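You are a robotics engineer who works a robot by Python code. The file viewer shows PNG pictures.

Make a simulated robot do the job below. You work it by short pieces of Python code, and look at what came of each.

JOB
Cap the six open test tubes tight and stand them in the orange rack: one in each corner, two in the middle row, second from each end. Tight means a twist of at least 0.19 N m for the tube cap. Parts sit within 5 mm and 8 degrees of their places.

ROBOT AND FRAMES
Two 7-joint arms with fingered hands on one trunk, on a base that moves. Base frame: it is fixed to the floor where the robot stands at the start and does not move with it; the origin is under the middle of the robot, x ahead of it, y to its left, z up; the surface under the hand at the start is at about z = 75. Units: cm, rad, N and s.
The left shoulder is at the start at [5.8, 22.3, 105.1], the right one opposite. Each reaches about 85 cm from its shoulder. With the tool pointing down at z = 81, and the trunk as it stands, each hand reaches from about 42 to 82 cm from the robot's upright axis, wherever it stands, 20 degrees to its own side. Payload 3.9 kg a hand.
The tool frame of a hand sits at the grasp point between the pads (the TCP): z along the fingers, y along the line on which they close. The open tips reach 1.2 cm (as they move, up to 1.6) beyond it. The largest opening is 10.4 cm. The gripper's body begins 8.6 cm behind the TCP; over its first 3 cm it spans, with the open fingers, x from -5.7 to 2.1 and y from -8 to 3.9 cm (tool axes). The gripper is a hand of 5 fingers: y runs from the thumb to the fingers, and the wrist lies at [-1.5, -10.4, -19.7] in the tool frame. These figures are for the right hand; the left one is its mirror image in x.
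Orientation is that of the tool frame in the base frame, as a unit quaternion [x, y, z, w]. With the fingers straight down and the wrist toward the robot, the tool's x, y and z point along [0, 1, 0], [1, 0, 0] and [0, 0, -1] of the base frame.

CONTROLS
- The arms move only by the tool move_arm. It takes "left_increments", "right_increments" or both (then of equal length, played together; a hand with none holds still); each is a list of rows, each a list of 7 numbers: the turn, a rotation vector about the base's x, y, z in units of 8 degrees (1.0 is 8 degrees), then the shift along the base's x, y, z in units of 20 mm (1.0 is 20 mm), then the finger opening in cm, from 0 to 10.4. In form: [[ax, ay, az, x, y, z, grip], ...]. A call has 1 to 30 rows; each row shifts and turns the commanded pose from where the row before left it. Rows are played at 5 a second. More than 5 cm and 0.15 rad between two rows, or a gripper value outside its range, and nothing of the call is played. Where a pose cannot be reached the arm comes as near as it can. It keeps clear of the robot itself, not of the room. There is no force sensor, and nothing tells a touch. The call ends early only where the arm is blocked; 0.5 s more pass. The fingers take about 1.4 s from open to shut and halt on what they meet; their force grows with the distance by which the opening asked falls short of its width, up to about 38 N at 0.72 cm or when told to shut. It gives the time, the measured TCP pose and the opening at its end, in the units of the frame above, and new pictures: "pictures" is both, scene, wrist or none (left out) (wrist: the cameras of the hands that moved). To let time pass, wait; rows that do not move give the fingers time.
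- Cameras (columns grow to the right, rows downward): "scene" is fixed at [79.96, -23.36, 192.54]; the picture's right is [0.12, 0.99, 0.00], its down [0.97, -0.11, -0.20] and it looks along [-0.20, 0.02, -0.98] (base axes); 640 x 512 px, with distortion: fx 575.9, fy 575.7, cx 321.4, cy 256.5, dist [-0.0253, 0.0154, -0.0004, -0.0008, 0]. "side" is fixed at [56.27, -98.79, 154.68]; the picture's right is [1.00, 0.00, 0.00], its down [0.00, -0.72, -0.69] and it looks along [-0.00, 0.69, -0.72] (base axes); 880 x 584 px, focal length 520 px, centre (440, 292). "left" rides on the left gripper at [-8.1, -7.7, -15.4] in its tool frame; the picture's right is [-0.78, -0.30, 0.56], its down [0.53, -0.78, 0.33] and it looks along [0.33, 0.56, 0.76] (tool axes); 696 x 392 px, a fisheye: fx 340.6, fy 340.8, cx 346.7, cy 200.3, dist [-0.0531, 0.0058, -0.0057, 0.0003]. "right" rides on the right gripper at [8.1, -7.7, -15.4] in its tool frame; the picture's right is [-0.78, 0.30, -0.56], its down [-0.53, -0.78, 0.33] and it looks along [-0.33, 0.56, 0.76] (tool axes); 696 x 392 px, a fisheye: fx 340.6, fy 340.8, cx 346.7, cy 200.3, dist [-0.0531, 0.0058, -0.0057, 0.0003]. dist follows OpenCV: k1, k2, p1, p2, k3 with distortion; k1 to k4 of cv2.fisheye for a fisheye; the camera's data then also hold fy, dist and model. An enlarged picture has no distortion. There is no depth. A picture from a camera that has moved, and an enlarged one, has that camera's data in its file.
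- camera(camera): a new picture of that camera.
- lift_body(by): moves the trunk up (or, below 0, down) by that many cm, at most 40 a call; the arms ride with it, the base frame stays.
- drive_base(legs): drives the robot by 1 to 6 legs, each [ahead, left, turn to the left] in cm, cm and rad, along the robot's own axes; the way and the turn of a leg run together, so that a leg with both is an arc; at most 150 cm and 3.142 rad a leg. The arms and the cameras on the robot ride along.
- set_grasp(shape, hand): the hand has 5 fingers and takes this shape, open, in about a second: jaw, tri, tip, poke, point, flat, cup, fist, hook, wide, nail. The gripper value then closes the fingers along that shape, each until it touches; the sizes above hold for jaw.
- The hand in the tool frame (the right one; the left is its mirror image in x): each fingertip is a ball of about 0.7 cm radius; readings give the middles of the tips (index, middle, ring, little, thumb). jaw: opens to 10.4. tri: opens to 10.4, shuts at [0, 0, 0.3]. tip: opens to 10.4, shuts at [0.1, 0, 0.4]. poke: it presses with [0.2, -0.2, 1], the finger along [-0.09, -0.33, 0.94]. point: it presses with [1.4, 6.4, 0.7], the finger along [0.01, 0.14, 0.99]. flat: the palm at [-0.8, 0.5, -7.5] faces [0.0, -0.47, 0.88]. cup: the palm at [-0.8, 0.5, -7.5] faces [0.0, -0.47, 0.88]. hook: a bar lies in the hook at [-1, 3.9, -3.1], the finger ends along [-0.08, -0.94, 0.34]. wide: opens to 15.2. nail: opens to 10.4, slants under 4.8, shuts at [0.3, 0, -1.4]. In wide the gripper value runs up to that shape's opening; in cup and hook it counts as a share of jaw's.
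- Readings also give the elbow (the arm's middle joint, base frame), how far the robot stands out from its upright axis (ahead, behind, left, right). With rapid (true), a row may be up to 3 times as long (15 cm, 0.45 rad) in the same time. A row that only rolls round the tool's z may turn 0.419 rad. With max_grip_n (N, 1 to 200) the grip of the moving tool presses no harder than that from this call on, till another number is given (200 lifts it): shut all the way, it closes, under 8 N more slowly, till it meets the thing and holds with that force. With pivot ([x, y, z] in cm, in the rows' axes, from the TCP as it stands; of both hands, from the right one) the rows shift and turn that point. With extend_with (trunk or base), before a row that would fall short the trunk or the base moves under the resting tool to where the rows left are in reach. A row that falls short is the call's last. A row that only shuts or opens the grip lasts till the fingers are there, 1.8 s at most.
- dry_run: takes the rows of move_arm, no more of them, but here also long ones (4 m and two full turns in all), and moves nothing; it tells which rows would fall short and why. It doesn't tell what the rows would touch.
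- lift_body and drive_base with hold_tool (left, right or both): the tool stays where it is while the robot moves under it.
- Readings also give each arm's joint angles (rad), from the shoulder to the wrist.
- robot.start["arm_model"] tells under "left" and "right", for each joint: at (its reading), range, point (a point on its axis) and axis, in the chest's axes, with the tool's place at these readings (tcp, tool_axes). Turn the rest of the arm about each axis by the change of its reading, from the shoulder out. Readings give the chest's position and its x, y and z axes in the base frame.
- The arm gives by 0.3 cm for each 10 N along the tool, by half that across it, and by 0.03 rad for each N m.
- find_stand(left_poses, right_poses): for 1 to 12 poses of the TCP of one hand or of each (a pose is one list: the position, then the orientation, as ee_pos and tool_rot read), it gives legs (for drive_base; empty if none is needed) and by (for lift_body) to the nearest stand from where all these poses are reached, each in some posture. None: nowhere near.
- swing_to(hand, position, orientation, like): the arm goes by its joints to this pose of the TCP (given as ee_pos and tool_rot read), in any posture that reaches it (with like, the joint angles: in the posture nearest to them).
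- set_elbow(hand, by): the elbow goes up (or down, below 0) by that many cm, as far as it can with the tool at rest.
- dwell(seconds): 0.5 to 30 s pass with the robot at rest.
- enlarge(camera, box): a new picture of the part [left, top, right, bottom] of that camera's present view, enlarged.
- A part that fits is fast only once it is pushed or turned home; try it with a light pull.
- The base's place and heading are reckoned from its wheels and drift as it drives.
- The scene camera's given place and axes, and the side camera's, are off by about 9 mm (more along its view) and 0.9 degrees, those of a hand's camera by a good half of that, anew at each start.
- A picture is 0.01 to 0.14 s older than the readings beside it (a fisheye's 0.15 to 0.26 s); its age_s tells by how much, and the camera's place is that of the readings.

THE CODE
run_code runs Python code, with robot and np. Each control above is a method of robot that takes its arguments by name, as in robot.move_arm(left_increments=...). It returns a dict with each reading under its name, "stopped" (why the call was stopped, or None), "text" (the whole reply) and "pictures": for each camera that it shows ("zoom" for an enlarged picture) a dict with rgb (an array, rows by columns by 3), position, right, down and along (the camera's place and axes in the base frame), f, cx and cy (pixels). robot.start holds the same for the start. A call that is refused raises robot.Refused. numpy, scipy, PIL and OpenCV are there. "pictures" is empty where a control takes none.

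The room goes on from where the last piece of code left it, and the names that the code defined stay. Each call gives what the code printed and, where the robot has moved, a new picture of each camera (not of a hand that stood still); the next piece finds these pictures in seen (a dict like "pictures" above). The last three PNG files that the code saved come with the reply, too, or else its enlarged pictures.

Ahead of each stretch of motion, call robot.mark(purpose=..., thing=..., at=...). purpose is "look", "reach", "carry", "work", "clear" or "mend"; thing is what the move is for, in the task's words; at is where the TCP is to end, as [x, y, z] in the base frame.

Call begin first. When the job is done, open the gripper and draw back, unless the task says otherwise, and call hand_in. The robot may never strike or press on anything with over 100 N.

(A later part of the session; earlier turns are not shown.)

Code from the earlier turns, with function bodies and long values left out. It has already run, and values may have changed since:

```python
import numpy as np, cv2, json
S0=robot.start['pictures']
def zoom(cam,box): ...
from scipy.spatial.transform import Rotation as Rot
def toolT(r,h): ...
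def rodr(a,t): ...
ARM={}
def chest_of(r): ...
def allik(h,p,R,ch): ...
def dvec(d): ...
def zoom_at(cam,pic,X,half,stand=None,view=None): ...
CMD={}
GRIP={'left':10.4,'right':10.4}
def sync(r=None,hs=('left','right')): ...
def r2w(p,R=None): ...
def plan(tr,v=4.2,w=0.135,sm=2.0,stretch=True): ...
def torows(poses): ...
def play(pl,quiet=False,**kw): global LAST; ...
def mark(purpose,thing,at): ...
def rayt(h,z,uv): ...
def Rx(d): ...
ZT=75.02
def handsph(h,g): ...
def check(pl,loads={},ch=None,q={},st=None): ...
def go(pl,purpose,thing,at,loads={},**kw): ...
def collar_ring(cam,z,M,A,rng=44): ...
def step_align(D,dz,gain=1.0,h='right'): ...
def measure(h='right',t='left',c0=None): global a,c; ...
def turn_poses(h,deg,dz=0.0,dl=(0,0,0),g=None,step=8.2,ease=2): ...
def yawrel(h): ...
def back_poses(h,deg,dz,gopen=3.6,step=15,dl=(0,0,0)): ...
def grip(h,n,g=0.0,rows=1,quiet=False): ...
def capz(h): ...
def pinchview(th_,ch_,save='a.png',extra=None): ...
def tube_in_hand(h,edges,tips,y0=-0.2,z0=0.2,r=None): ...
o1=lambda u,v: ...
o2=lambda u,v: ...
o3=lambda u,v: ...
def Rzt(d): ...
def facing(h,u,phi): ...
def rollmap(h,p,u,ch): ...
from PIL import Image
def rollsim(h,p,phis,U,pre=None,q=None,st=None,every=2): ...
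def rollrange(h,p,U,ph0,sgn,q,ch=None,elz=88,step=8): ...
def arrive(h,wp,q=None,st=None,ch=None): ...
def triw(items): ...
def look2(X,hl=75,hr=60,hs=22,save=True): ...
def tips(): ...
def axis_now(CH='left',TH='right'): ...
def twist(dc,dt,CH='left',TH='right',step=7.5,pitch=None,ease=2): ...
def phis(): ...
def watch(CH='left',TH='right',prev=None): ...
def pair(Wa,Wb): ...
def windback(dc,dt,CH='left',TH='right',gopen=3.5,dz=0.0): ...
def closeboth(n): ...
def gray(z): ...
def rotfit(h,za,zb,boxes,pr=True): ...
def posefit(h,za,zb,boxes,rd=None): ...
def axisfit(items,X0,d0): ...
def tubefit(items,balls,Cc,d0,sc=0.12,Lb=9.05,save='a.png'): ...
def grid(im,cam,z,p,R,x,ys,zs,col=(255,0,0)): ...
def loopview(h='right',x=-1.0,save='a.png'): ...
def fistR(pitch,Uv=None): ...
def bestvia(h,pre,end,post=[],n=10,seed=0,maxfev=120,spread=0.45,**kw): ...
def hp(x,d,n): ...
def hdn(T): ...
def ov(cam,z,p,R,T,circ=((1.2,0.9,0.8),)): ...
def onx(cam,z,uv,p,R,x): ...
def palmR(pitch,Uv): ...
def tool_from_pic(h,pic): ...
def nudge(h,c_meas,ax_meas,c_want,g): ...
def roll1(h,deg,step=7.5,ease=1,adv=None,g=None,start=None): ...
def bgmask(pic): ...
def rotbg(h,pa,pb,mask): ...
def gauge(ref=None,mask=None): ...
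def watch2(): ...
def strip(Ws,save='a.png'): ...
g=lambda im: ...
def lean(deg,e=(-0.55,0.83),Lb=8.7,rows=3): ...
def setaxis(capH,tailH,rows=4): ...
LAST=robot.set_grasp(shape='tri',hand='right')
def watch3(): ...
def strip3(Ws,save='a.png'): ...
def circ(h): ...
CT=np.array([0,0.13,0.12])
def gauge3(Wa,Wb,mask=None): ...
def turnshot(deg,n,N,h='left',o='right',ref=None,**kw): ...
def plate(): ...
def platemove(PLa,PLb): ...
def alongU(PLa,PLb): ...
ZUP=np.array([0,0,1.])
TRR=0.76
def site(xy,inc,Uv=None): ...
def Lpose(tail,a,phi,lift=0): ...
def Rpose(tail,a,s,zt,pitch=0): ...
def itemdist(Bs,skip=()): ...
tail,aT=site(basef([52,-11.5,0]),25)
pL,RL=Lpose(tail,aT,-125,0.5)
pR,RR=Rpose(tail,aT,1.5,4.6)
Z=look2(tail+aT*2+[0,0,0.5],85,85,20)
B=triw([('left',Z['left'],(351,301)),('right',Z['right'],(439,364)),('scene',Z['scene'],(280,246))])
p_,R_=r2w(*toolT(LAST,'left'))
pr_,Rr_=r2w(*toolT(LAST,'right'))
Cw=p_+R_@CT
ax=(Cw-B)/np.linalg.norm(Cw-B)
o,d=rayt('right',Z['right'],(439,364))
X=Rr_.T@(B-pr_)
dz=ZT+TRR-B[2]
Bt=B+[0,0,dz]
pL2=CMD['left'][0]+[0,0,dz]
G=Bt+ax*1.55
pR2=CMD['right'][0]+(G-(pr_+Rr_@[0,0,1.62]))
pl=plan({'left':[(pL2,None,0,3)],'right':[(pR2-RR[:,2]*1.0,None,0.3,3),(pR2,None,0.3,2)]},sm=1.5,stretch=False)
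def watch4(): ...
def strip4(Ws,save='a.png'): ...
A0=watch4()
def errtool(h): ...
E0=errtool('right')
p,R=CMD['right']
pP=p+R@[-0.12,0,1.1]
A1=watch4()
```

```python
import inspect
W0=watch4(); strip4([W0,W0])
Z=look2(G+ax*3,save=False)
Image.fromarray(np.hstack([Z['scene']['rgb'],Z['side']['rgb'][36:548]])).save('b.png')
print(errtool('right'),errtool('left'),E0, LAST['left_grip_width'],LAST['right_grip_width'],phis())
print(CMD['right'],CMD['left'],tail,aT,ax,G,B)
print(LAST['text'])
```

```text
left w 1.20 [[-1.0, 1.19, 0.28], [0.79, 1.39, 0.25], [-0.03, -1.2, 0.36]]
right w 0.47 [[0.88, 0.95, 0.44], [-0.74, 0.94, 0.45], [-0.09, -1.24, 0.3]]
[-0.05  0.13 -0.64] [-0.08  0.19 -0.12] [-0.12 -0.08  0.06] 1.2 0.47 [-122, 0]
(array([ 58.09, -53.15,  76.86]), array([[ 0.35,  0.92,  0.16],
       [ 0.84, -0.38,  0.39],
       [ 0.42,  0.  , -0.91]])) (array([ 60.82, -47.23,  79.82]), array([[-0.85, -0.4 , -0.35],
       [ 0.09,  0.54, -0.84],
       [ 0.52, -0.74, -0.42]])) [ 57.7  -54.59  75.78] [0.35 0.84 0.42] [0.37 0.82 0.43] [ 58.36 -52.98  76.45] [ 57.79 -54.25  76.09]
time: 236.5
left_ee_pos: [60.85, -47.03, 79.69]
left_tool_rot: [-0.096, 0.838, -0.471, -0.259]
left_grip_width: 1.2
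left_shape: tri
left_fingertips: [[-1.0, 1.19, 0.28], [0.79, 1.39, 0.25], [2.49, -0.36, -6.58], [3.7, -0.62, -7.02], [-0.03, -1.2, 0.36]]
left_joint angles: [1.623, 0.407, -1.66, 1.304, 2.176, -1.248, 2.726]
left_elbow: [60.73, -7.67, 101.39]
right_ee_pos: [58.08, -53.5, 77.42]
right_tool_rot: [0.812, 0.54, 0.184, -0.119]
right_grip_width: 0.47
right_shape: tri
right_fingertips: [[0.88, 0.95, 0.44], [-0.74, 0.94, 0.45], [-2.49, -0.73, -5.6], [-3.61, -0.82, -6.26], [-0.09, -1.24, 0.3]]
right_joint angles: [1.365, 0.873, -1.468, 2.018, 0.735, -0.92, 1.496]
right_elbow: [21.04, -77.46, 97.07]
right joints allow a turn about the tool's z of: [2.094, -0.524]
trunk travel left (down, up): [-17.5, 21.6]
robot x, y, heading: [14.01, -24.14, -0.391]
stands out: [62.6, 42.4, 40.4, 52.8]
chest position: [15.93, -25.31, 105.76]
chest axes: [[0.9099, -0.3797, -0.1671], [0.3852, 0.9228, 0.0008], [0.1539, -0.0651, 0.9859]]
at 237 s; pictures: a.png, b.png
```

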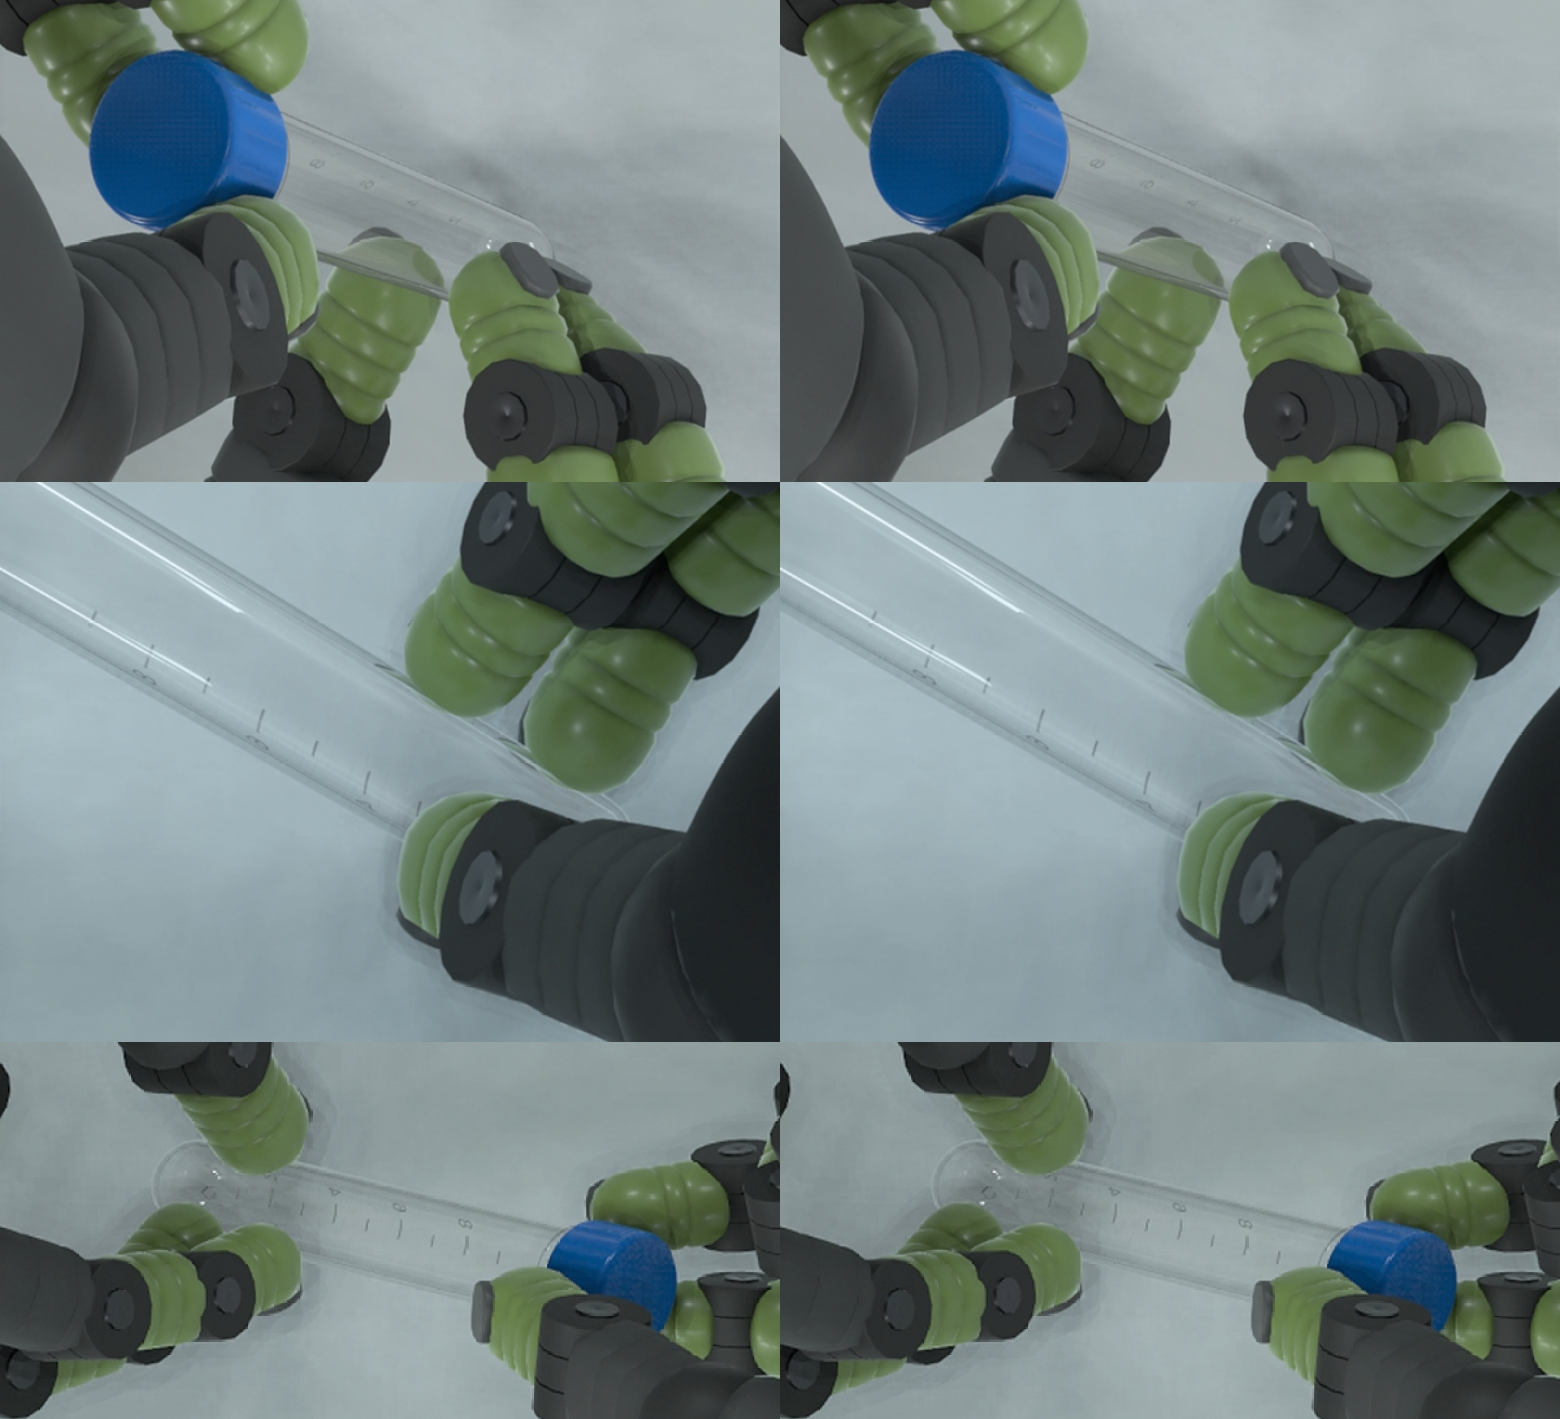

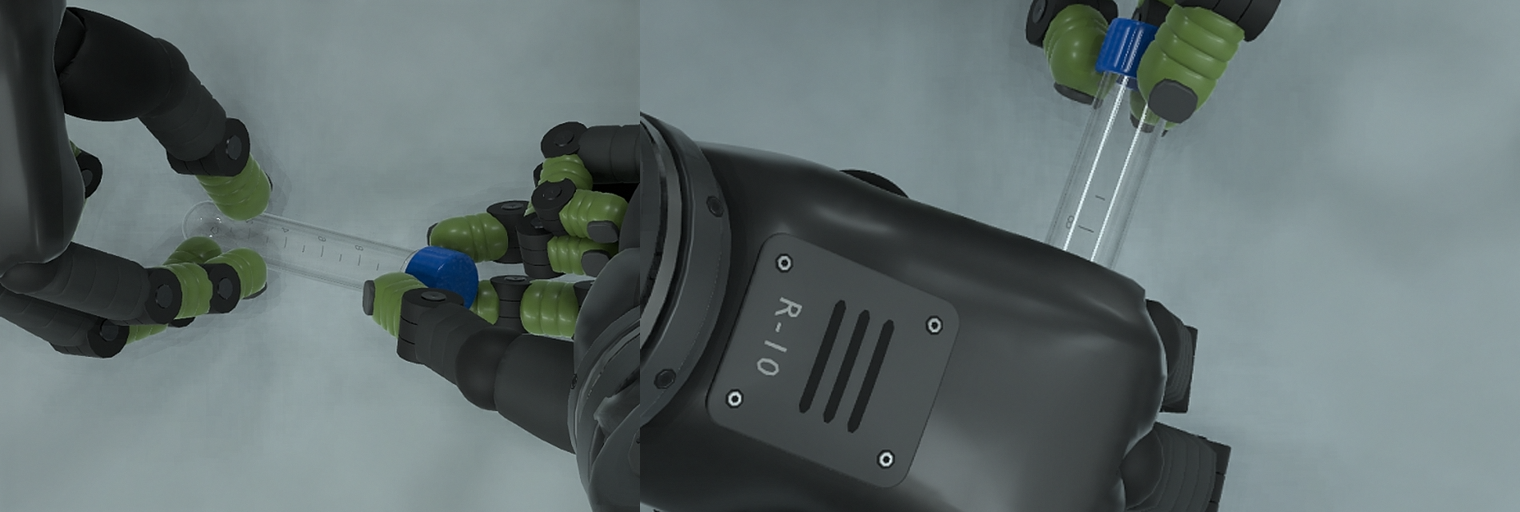

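```python
TOL={'left':1.0,'right':2.2}
def play(pl,quiet=False,**kw):
    global LAST
    n=len(next(iter(pl.values())))-1; nc=int(np.ceil(n/30)); cuts=[int(round(x)) for x in np.linspace(0,n,nc+1)]
    for a,b in zip(cuts[:-1],cuts[1:]):
        r=robot.move_arm(**{h+'_increments':torows(ps[a:b+1]) for h,ps in pl.items()},**kw); LAST=r
        for h,ps in pl.items(): CMD[h]=ps[b][:2]; GRIP[h]=ps[b][2]
        bad=r['stopped'] is not None
        for h in pl:
            p,R=toolT(r,h); e=p-CMD[h][0]; er=Rot.from_matrix(R@CMD[h][1].T).as_rotvec()
            if not quiet or bad: print('%s t=%.1f pos %s err %s rot err %s grip %.2f'%(h,r['time'],p,e,er,r[h+'_grip_width']))
            if np.linalg.norm(e)>TOL[h] or np.linalg.norm(er)>0.08: bad=True
        if bad: print(r['text']); raise RuntimeError('move fell short or stopped')
    return r
p,R=CMD['right']
mark('work','test tube',p+R[:,2]*0.5)
play({'right':[(p+R[:,2]*d,R,0.3) for d in(0,0.25,0.5)]})
print(errtool('right'),errtool('left'))
W1=watch4(); strip4([W0,W1])
```

```text
right t=237.5 pos [ 58.24 -53.21  76.64] err [ 0.07 -0.25  0.23] rot err [ 0. -0. -0.] grip 0.38
[-0.09  0.16 -0.3 ] [-0.11  0.13 -0.12]
left w 1.28 [[-0.93, 1.17, 0.32], [0.79, 1.39, 0.25], [-0.14, -1.19, 0.3]]
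right w 0.38 [[0.87, 1.1, 0.44], [-0.86, 1.08, 0.5], [0.0, -1.38, 0.36]]
at 237 s; pictures: scene, right, side, a.png
```

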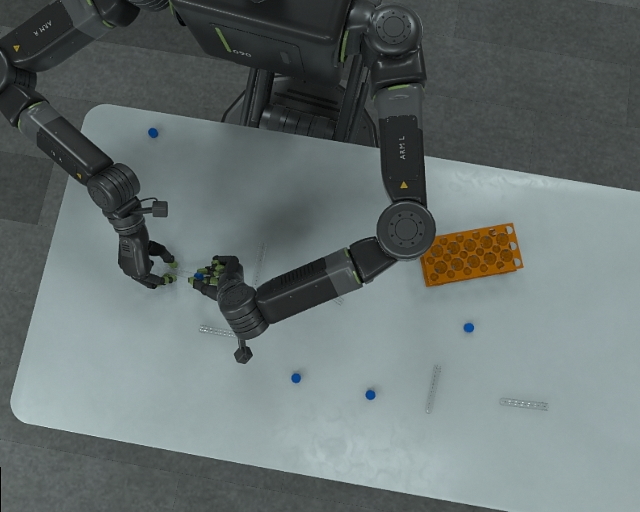

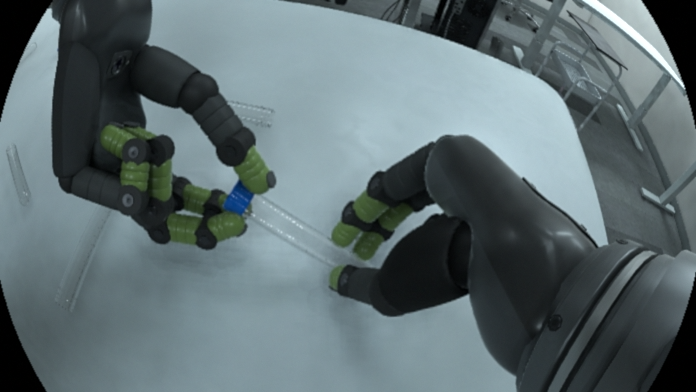

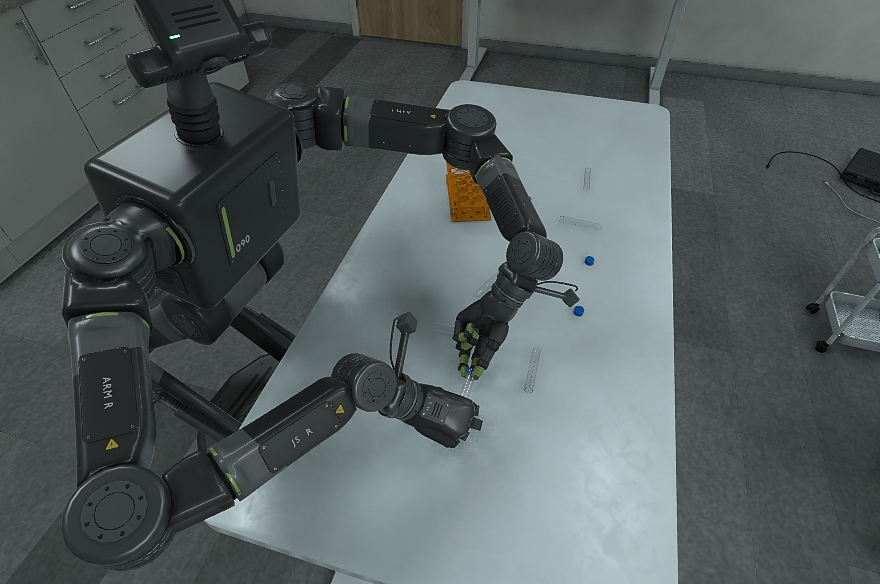

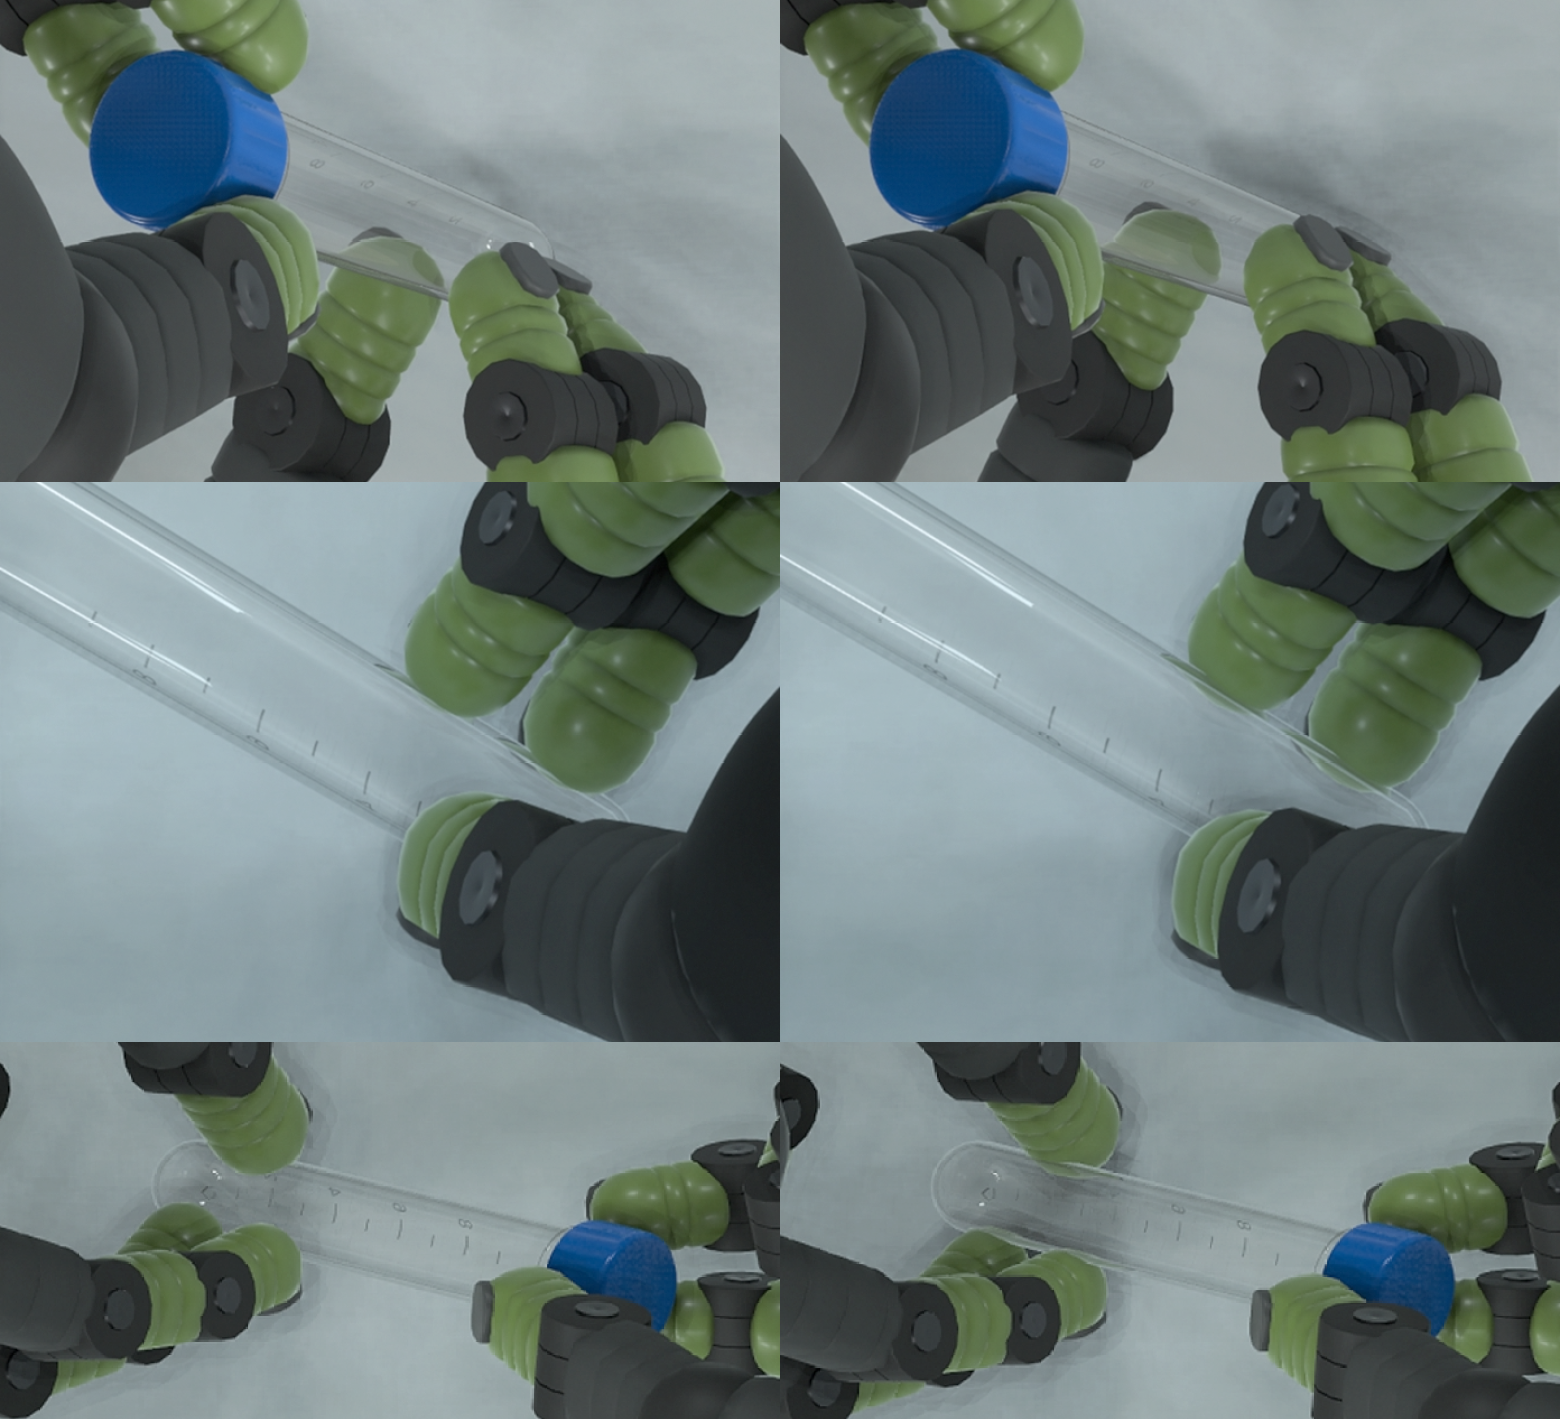

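```python
mark('work','tube cap',CMD['left'][0])
grip('left',30,0.0,rows=2)
W2=watch4()
pl={'left':roll1('left',15,step=5,adv=0)}
play(pl)
print(errtool('right'),errtool('left'))
W3=watch4(); strip4([W1,W2,W3])
```

```text
left t=238.4 pos [ 60.87 -47.06  79.69] err [ 0.05  0.17 -0.13] rot err [0. 0. 0.] grip 0.97
left w 0.97 [[-0.64, 0.98, 0.16], [0.68, 1.66, 0.35], [0.01, -1.06, 0.16]]
right w 0.42 [[0.89, 1.07, 0.56], [-0.83, 1.17, 0.53], [-0.15, -1.46, 0.43]]
left t=239.8 pos [ 60.73 -47.06  79.73] err [-0.06  0.16 -0.1 ] rot err [0.   0.01 0.01] grip 0.00
[ 0.01 -0.03 -0.01] [ 0.06  0.18 -0.07]
left w 0.00 [[-0.87, 0.5, 0.32], [0.91, 0.19, 0.33], [0.0, 0.2, 0.0]]
right w 0.28 [[0.78, 0.83, 0.43], [-0.9, 0.49, 0.24], [-0.02, -1.04, 0.28]]
at 240 s; pictures: scene, left, side, a.png
```

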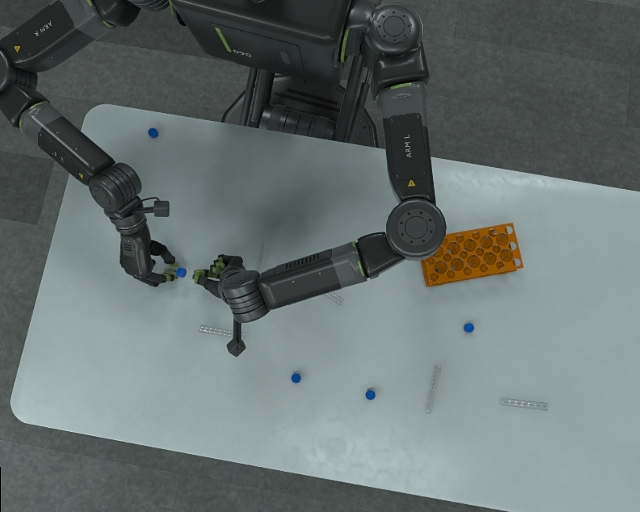

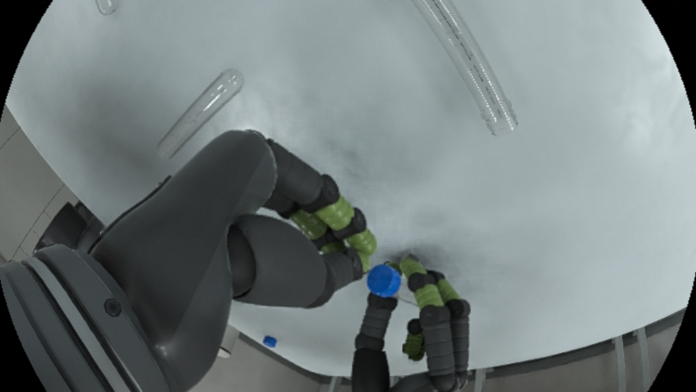

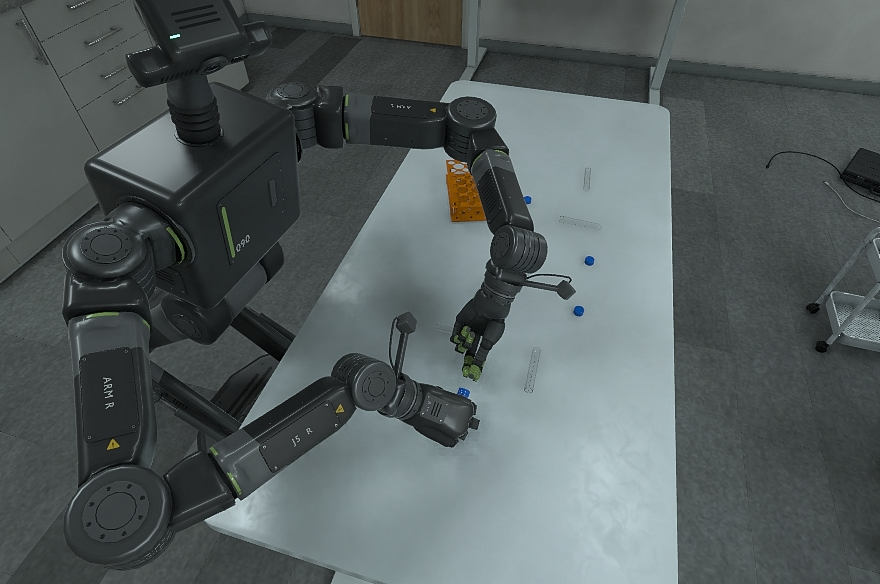

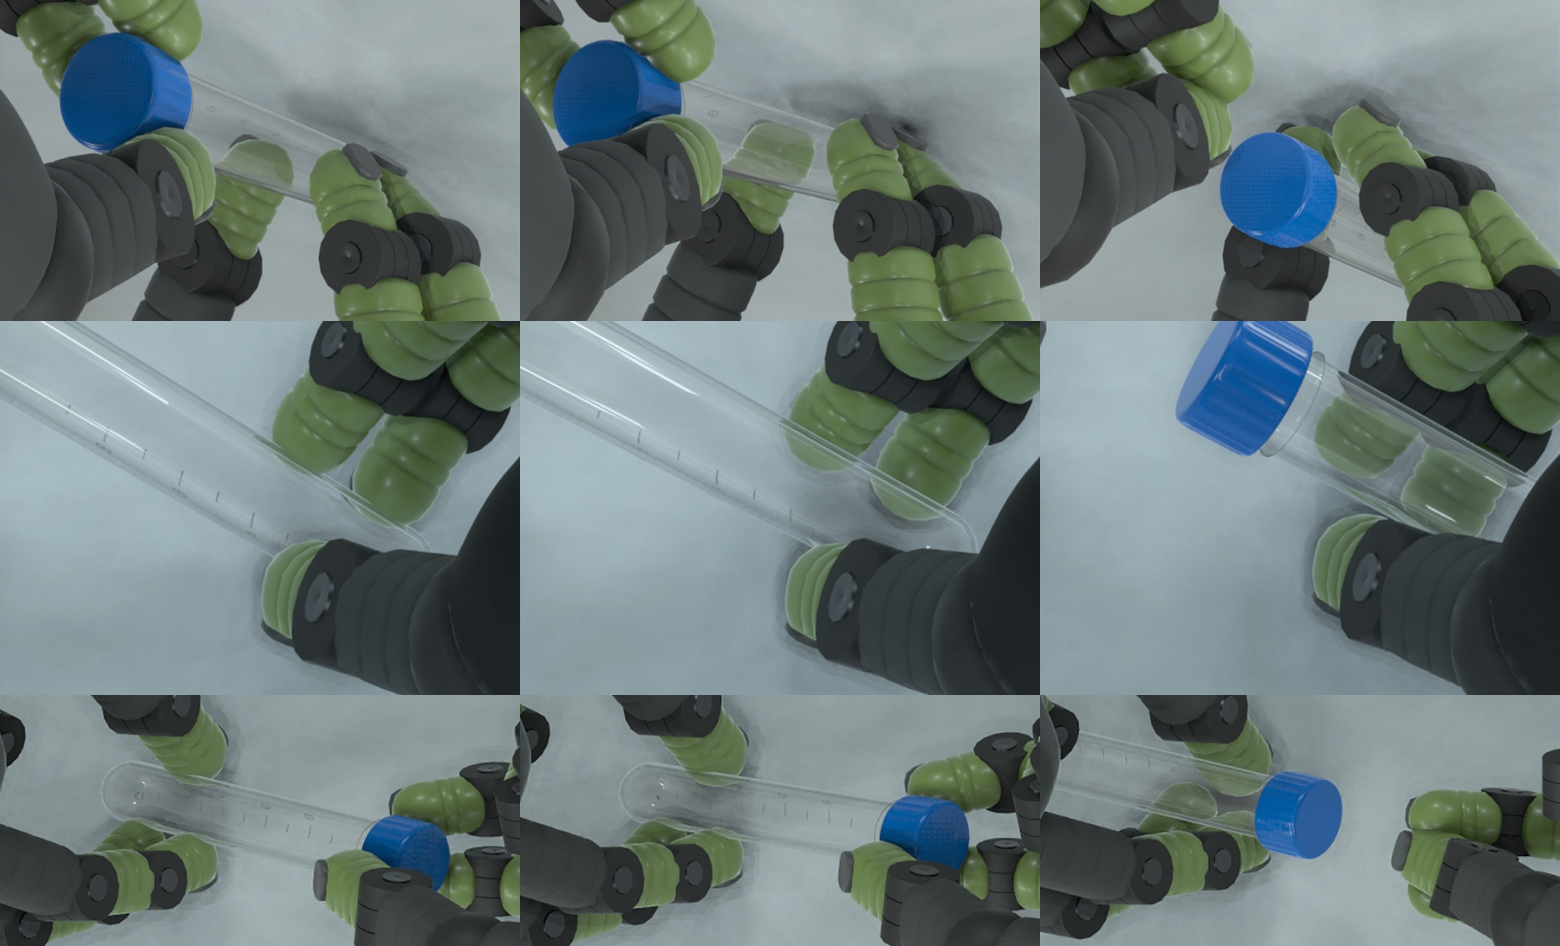

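```python
print(LAST['text'])
pr,Rr=r2w(*toolT(LAST,'right'))
X=pr+Rr@np.array([-1.5,0,-1.0])
Z=look2(X,hl=70,hr=90,hs=22)
```

```text
time: 239.8
left_ee_pos: [60.73, -47.06, 79.73]
left_tool_rot: [0.013, 0.844, -0.5, -0.195]
left_grip_width: 0.0
left_shape: tri
left_fingertips: [[-0.87, 0.5, 0.32], [0.91, 0.19, 0.33], [2.47, -0.73, -5.76], [3.59, -0.9, -6.43], [0.0, 0.2, 0.0]]
left_joint angles: [1.648, 0.452, -1.677, 1.447, 2.011, -1.131, 2.66]
left_elbow: [60.76, -6.13, 102.03]
right_ee_pos: [58.15, -52.94, 76.42]
right_tool_rot: [0.812, 0.541, 0.182, -0.121]
right_grip_width: 0.28
right_shape: tri
right_fingertips: [[0.78, 0.83, 0.43], [-0.9, 0.49, 0.24], [-2.49, -0.73, -5.6], [-3.61, -0.82, -6.26], [-0.02, -1.04, 0.28]]
right_joint angles: [1.346, 0.86, -1.473, 2.012, 0.712, -0.918, 1.508]
right_elbow: [21.27, -77.0, 96.84]
left joints allow a turn about the tool's z of: [6.283, -1.047]
trunk travel left (down, up): [-17.5, 21.6]
robot x, y, heading: [14.01, -24.14, -0.391]
stands out: [59.7, 42.3, 41.8, 52.5]
chest position: [15.93, -25.36, 105.7]
chest axes: [[0.9098, -0.3796, -0.1675], [0.3851, 0.9229, 0.0005], [0.1544, -0.065, 0.9859]]
at 240 s; pictures: a.png, b.png
```

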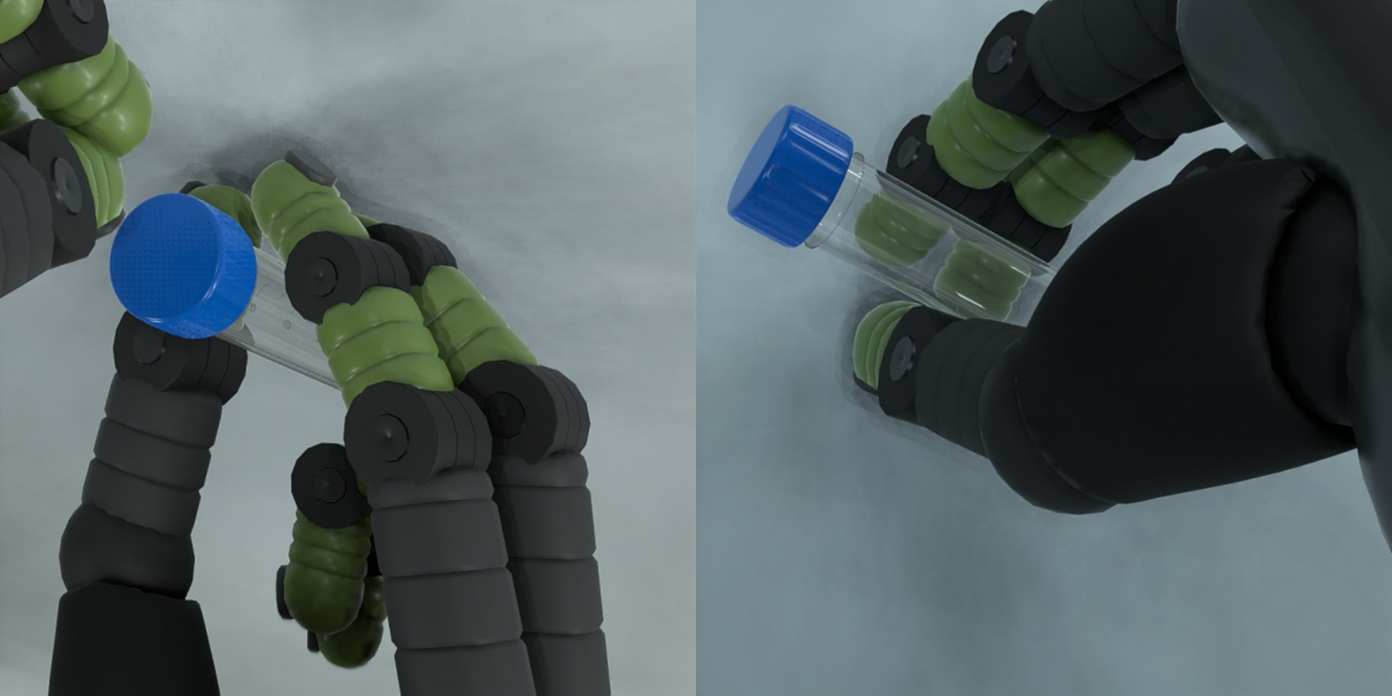

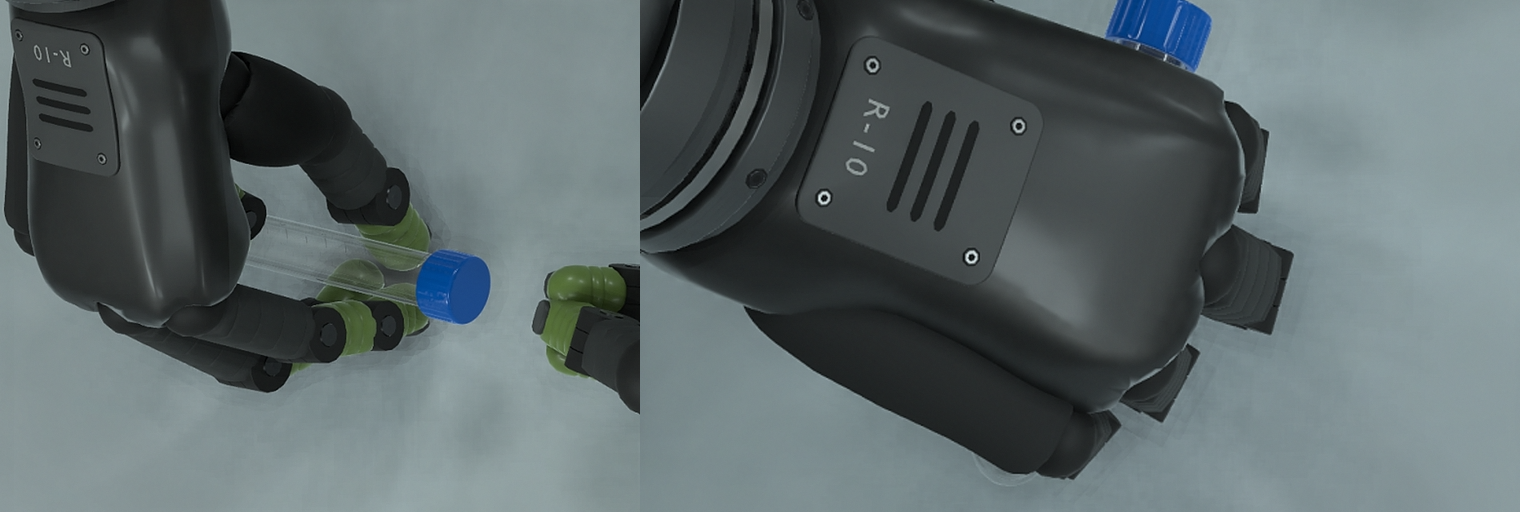

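```python
for h in ('left','right'): print(h,ARM[h]['lo'],ARM[h]['hi'])
Cc=triw([('left',Z['left'],(167,259)),('right',Z['right'],(66,161)),('scene',Z['scene'],(473,289))])
```

```text
left [-1.15 -0.4  -2.57  0.03 -2.86 -2.01 -3.  ] [2.97 2.57 2.57 2.51 2.86 2.01 3.  ]
right [-1.15 -0.4  -2.57  0.03 -2.86 -2.01 -3.  ] [2.97 2.57 2.57 2.51 2.86 2.01 3.  ]
tri [ 59.49 -50.01  78.8 ] resid [0.07, 0.07, 0.13]
at 240 s; pictures: none, as the robot has not moved
```

```python
VG=2.8
def vtool(r,g=VG): return np.array([0,0.7+g/2,0.37+np.sqrt((0.7+r)**2-0.85**2)])
def Vpose(h,c,u,th,r,pitch=0,g=VG):
    """c axis point, u horizontal unit toward cap; th = turn in the cap's tightening sense (about -u), deg"""
    y=u*(1 if h=='right' else -1); z=-ZUP; R=np.c_[np.cross(y,z),y,z]@Rx(pitch); R=rodr(-u,np.radians(th))@R
    return c-R@vtool(r,g),R
ch=chest_of(LAST)
for ang in (68,90,45):
  u=dvec(ang); ct=np.array([56.4,-57.4,75.8]); cc=ct+u*7.9+[0,0,0.2]
  for h,c,r in(('right',ct,0.775),('left',cc,0.98)):
    for th in(-25,0,25):
        p,R=Vpose(h,c,u,th,r); o=allik(h,p,R,ch)
        if o is None: print(h,th,'none'); continue
        Q,mar,el=o; s=''
        for j in(0,1):
            m=np.where(el[None,:,2]>90,np.nan_to_num(mar[:,j],nan=-9),-9); i,k=np.unravel_index(m.argmax(),m.shape); s+=' | m %.2f q %s el %s'%(m[i,k],Q[i,j,k].round(2),el[k].round(0))
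        print(ang,h,th,s)
print(LAST['right_joint angles'],LAST['left_joint angles'])
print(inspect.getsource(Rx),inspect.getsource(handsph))
```

```text
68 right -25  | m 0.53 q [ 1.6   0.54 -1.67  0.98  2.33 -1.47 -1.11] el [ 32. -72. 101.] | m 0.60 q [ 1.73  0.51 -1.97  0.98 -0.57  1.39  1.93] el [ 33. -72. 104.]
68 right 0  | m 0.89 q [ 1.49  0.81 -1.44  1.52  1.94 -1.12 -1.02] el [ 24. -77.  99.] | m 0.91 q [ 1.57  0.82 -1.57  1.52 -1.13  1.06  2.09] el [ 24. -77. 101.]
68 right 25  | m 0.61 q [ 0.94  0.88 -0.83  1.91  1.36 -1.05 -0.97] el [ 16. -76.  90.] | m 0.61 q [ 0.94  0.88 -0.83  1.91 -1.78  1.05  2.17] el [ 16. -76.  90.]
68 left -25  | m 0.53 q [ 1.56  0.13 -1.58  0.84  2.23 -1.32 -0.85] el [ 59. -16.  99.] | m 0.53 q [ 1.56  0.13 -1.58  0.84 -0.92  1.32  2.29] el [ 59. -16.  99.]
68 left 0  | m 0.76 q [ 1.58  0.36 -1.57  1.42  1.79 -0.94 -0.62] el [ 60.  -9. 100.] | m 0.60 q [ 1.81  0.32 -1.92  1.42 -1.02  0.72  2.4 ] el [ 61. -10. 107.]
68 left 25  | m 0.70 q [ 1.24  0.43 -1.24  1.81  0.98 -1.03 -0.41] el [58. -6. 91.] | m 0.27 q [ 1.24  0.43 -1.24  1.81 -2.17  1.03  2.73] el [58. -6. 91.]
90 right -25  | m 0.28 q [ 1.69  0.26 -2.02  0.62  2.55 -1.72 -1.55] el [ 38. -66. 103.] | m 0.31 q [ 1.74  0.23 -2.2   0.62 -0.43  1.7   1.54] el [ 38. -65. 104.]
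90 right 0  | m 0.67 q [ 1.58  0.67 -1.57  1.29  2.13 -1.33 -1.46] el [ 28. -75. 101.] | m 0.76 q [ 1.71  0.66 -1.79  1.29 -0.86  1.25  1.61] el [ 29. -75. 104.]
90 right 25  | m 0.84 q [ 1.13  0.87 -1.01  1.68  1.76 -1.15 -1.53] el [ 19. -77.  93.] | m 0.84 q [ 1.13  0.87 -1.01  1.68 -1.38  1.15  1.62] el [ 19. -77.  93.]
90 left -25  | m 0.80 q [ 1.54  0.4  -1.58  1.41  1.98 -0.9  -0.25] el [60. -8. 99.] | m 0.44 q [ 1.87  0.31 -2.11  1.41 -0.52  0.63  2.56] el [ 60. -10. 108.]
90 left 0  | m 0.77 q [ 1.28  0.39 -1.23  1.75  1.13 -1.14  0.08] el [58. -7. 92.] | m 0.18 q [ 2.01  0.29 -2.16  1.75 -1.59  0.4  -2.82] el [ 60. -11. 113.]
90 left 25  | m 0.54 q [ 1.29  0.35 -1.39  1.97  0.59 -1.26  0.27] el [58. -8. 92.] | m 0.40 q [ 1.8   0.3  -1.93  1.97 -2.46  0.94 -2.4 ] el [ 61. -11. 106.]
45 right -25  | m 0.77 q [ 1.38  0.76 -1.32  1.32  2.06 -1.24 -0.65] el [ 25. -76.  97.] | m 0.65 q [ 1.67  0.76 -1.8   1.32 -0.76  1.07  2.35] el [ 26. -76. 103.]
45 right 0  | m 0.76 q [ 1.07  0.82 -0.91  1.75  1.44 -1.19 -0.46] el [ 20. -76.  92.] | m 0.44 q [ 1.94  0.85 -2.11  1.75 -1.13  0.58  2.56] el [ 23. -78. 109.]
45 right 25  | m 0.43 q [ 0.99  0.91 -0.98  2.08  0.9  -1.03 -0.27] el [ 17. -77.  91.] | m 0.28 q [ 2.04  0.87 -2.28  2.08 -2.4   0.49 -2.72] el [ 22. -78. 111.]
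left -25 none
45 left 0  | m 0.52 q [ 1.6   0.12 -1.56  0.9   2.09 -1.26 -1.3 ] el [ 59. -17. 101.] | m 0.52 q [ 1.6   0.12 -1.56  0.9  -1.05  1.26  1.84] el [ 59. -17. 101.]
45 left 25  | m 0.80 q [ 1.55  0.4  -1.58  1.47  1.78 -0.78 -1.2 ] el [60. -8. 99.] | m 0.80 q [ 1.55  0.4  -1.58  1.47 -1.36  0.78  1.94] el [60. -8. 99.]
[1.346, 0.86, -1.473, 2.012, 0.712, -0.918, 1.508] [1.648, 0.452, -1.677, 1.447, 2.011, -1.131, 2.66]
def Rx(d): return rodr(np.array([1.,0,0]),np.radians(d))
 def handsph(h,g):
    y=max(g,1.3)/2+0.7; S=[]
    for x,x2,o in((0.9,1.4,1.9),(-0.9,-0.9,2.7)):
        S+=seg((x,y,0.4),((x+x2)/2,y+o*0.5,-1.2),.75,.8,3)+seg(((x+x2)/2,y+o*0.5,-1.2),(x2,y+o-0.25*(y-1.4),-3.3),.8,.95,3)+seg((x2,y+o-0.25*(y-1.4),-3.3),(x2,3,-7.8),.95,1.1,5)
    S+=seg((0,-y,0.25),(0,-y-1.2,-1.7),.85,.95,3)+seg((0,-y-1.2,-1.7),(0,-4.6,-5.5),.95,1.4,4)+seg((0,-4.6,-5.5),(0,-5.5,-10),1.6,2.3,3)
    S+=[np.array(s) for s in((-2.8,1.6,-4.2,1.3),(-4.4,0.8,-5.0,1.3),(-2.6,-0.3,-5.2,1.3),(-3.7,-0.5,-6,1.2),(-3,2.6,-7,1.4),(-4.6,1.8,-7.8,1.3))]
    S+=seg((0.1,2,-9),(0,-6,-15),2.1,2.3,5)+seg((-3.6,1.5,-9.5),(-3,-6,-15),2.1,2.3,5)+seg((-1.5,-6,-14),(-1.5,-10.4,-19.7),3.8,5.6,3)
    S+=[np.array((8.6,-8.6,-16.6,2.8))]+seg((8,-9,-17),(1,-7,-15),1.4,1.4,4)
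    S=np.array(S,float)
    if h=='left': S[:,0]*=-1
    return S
at 240 s; pictures: none, as the robot has not moved
```

```python
sync(hs=('right',))
u=np.array([0.372,0.928,0]); u/=np.linalg.norm(u); cc=np.array([59.35,-50.3,ZT+0.98]); ct=cc-u*7.9; ct[2]=ZT+0.8
p,R=CMD['right']; pR,RR=Vpose('right',ct,u,0,0.775); pL,RL=Vpose('left',cc,u,-22,0.98)
wr=[(p+ZUP*0.1,None,1.4,3),(p+ZUP*0.15,None,2.8,3),(p+ZUP*3.0,None,None),(pR+ZUP*3.0-u*0.5,RR,VG)]
pl_,Rl_=CMD['left']
for mid in [(-20,45),(0,50),(20,55),(-30,60),(10,70)]:
    a=u*np.cos(np.radians(mid[1]))+ZUP*np.sin(np.radians(mid[1])); Rm=facing('left',a,mid[0])
    wl=[(pl_+ZUP*2+u*2,None,1.5),(cc+u*6+ZUP*8,Rm,VG),(pL+ZUP*3+u*0.8,RL,VG)]
    pl=plan({'left':wl,'right':wr},stretch=False); print(mid,len(pl['left'])); Bs=check(pl); itemdist(Bs)
```

```text
(-20, 45) 30
left: arm-table 18.0 hand-table 2.0 rack 15.7(row 24) joint margin 0.35(j7) maxdq 0.51 ikerr 0.000 end q [ 1.62  0.2  -1.57  0.97  2.21 -1.29 -0.79] elbow [ 60. -14. 101.]
right: arm-table 14.1 hand-table -0.1 rack 47.8(row 0) joint margin 0.49(j4) maxdq 0.27 ikerr 0.000 end q [ 1.55  0.83 -1.44  1.53  1.98 -1.17 -1.01] elbow [ 23. -77. 101.]
left-right clearance [4.3 4.9 6.2 6.9 7.  7.2 7.4 7.2 7.  7.1 7.3 7.5 7.6 7.6 7.7 7.6 7.6 7.5 7.2 7.1 7.  6.6 6.1 5.6 5.1 4.5 3.9 3.4 2.9 2.7]
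left to loose parts 3.8 (row 0)
right to loose parts 9.9 (row 6)
(0, 50) 31
left: arm-table 18.0 hand-table 2.0 rack 16.1(row 0) joint margin 0.18(j3) maxdq 0.28 ikerr 0.891 end q [ 2.17  0.32 -2.38  1.89  1.19  0.05  1.39] elbow [ 59.  -9. 117.]
right: arm-table 14.1 hand-table -0.1 rack 47.8(row 0) joint margin 0.49(j4) maxdq 0.27 ikerr 0.000 end q [ 1.55  0.83 -1.44  1.53  1.98 -1.17 -1.01] elbow [ 23. -77. 101.]
left-right clearance [4.3 4.9 6.2 6.9 7.  7.2 7.3 7.  6.8 7.  7.2 7.3 7.4 7.4 7.6 7.8 8.1 8.2 7.9 7.7 7.4 7.1 6.6 6.  5.5 4.9 4.3 3.7 3.  2.7 2.7]
left to loose parts 3.8 (row 0)
right to loose parts 9.9 (row 6)
(20, 55) 31
left: arm-table 17.8 hand-table 2.0 rack 16.1(row 0) joint margin 0.27(j3) maxdq 0.23 ikerr 0.798 end q [ 2.11  0.39 -2.3   1.93  1.14 -0.03  1.23] elbow [ 59.  -7. 115.]
right: arm-table 14.1 hand-table -0.1 rack 47.8(row 0) joint margin 0.49(j4) maxdq 0.27 ikerr 0.000 end q [ 1.55  0.83 -1.44  1.53  1.98 -1.17 -1.01] elbow [ 23. -77. 101.]
left-right clearance [4.3 4.9 6.2 6.8 7.  7.1 7.2 6.9 6.6 6.8 7.  7.1 7.2 7.3 7.4 7.6 7.8 8.1 8.2 8.3 8.2 7.7 7.2 6.6 6.  5.4 4.7 4.  3.2 2.7 2.7]
left to loose parts 3.8 (row 0)
right to loose parts 9.9 (row 6)
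(-30, 60) 31
left: arm-table 18.0 hand-table 2.0 rack 16.1(row 0) joint margin 0.35(j7) maxdq 0.30 ikerr 0.000 end q [ 1.6   0.2  -1.54  0.97  2.18 -1.3  -0.78] elbow [ 60. -14. 101.]
right: arm-table 14.1 hand-table -0.1 rack 47.8(row 0) joint margin 0.49(j4) maxdq 0.27 ikerr 0.000 end q [ 1.55  0.83 -1.44  1.53  1.98 -1.17 -1.01] elbow [ 23. -77. 101.]
left-right clearance [4.3 4.9 6.2 6.8 6.9 7.1 7.3 7.2 6.9 6.9 7.1 7.3 7.5 7.7 7.8 7.7 7.6 7.5 7.3 7.2 7.1 6.6 6.1 5.6 5.  4.4 3.9 3.5 3.  2.7 2.7]
left to loose parts 3.8 (row 0)
right to loose parts 9.9 (row 6)
(10, 70) 31
left: arm-table 18.0 hand-table 2.0 rack 16.1(row 0) joint margin 0.35(j7) maxdq 0.39 ikerr 0.000 end q [ 1.63  0.2  -1.6   0.97  2.23 -1.28 -0.8 ] elbow [ 60. -14. 101.]
right: arm-table 14.1 hand-table -0.1 rack 47.8(row 0) joint margin 0.49(j4) maxdq 0.27 ikerr 0.000 end q [ 1.55  0.83 -1.44  1.53  1.98 -1.17 -1.01] elbow [ 23. -77. 101.]
left-right clearance [4.3 4.9 6.2 6.8 6.9 7.1 7.3 7.  6.8 6.9 7.1 7.3 7.4 7.4 7.5 7.7 8.  8.2 8.2 8.1 7.9 7.4 6.7 6.1 5.5 4.9 4.3 3.8 3.2 2.7 2.7]
left to loose parts 3.8 (row 0)
right to loose parts 9.9 (row 6)
at 240 s; pictures: none, as the robot has not moved
```

```python
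mid=(-35,65); a=u*np.cos(np.radians(mid[1]))+ZUP*np.sin(np.radians(mid[1])); Rm=facing('left',a,mid[0])
wl=[(pl_+ZUP*2+u*2,None,1.5),(cc+u*6+ZUP*8,Rm,VG),(pL+ZUP*3+u*0.8,RL,VG)]
pl=plan({'left':wl,'right':wr},stretch=False); Bs=check(pl); itemdist(Bs)
go(pl,'mend','test tube',pL+ZUP*3+u*0.8)
print(LAST['left_joint angles'],LAST['right_joint angles']); tips()
Z=look2((cc+ct)/2,hl=95,hr=95,hs=22)
```

```text
left: arm-table 18.0 hand-table 2.0 rack 16.1(row 0) joint margin 0.35(j7) maxdq 0.28 ikerr 0.000 end q [ 1.6   0.2  -1.53  0.97  2.17 -1.3  -0.78] elbow [ 60. -14. 101.]
right: arm-table 14.1 hand-table -0.1 rack 47.8(row 0) joint margin 0.49(j4) maxdq 0.27 ikerr 0.000 end q [ 1.55  0.83 -1.44  1.53  1.98 -1.17 -1.01] elbow [ 23. -77. 101.]
left-right clearance [4.3 4.9 6.2 6.8 6.9 7.1 7.2 7.1 6.8 6.8 7.  7.2 7.4 7.5 7.7 7.8 7.8 7.6 7.4 7.3 7.1 6.7 6.2 5.6 5.1 4.5 4.  3.6 3.2 2.8 2.7]
left to loose parts 3.8 (row 0)
right to loose parts 9.9 (row 6)
rows 30 | every row is in reach
left t=246.7 pos [ 61.08 -47.77  80.41] err [ 0.02  0.09 -0.28] rot err [ 0.01 -0.    0.01] grip 2.80
right t=246.7 pos [ 55.45 -60.2   80.35] err [ 0.01 -0.15 -0.05] rot err [ 0. -0.  0.] grip 2.80
[1.595, 0.211, -1.52, 0.995, 2.154, -1.3, -0.761] [1.543, 0.838, -1.435, 1.543, 1.974, -1.164, -1.007]
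left w 2.80 [[-0.91, 2.06, 0.31], [0.9, 2.12, 0.37], [0.02, -2.15, 0.29]]
right w 2.80 [[0.83, 1.96, 0.45], [-0.91, 2.21, 0.41], [-0.14, -2.16, 0.24]]
at 247 s; pictures: scene, right, left, side, a.png, b.png
```

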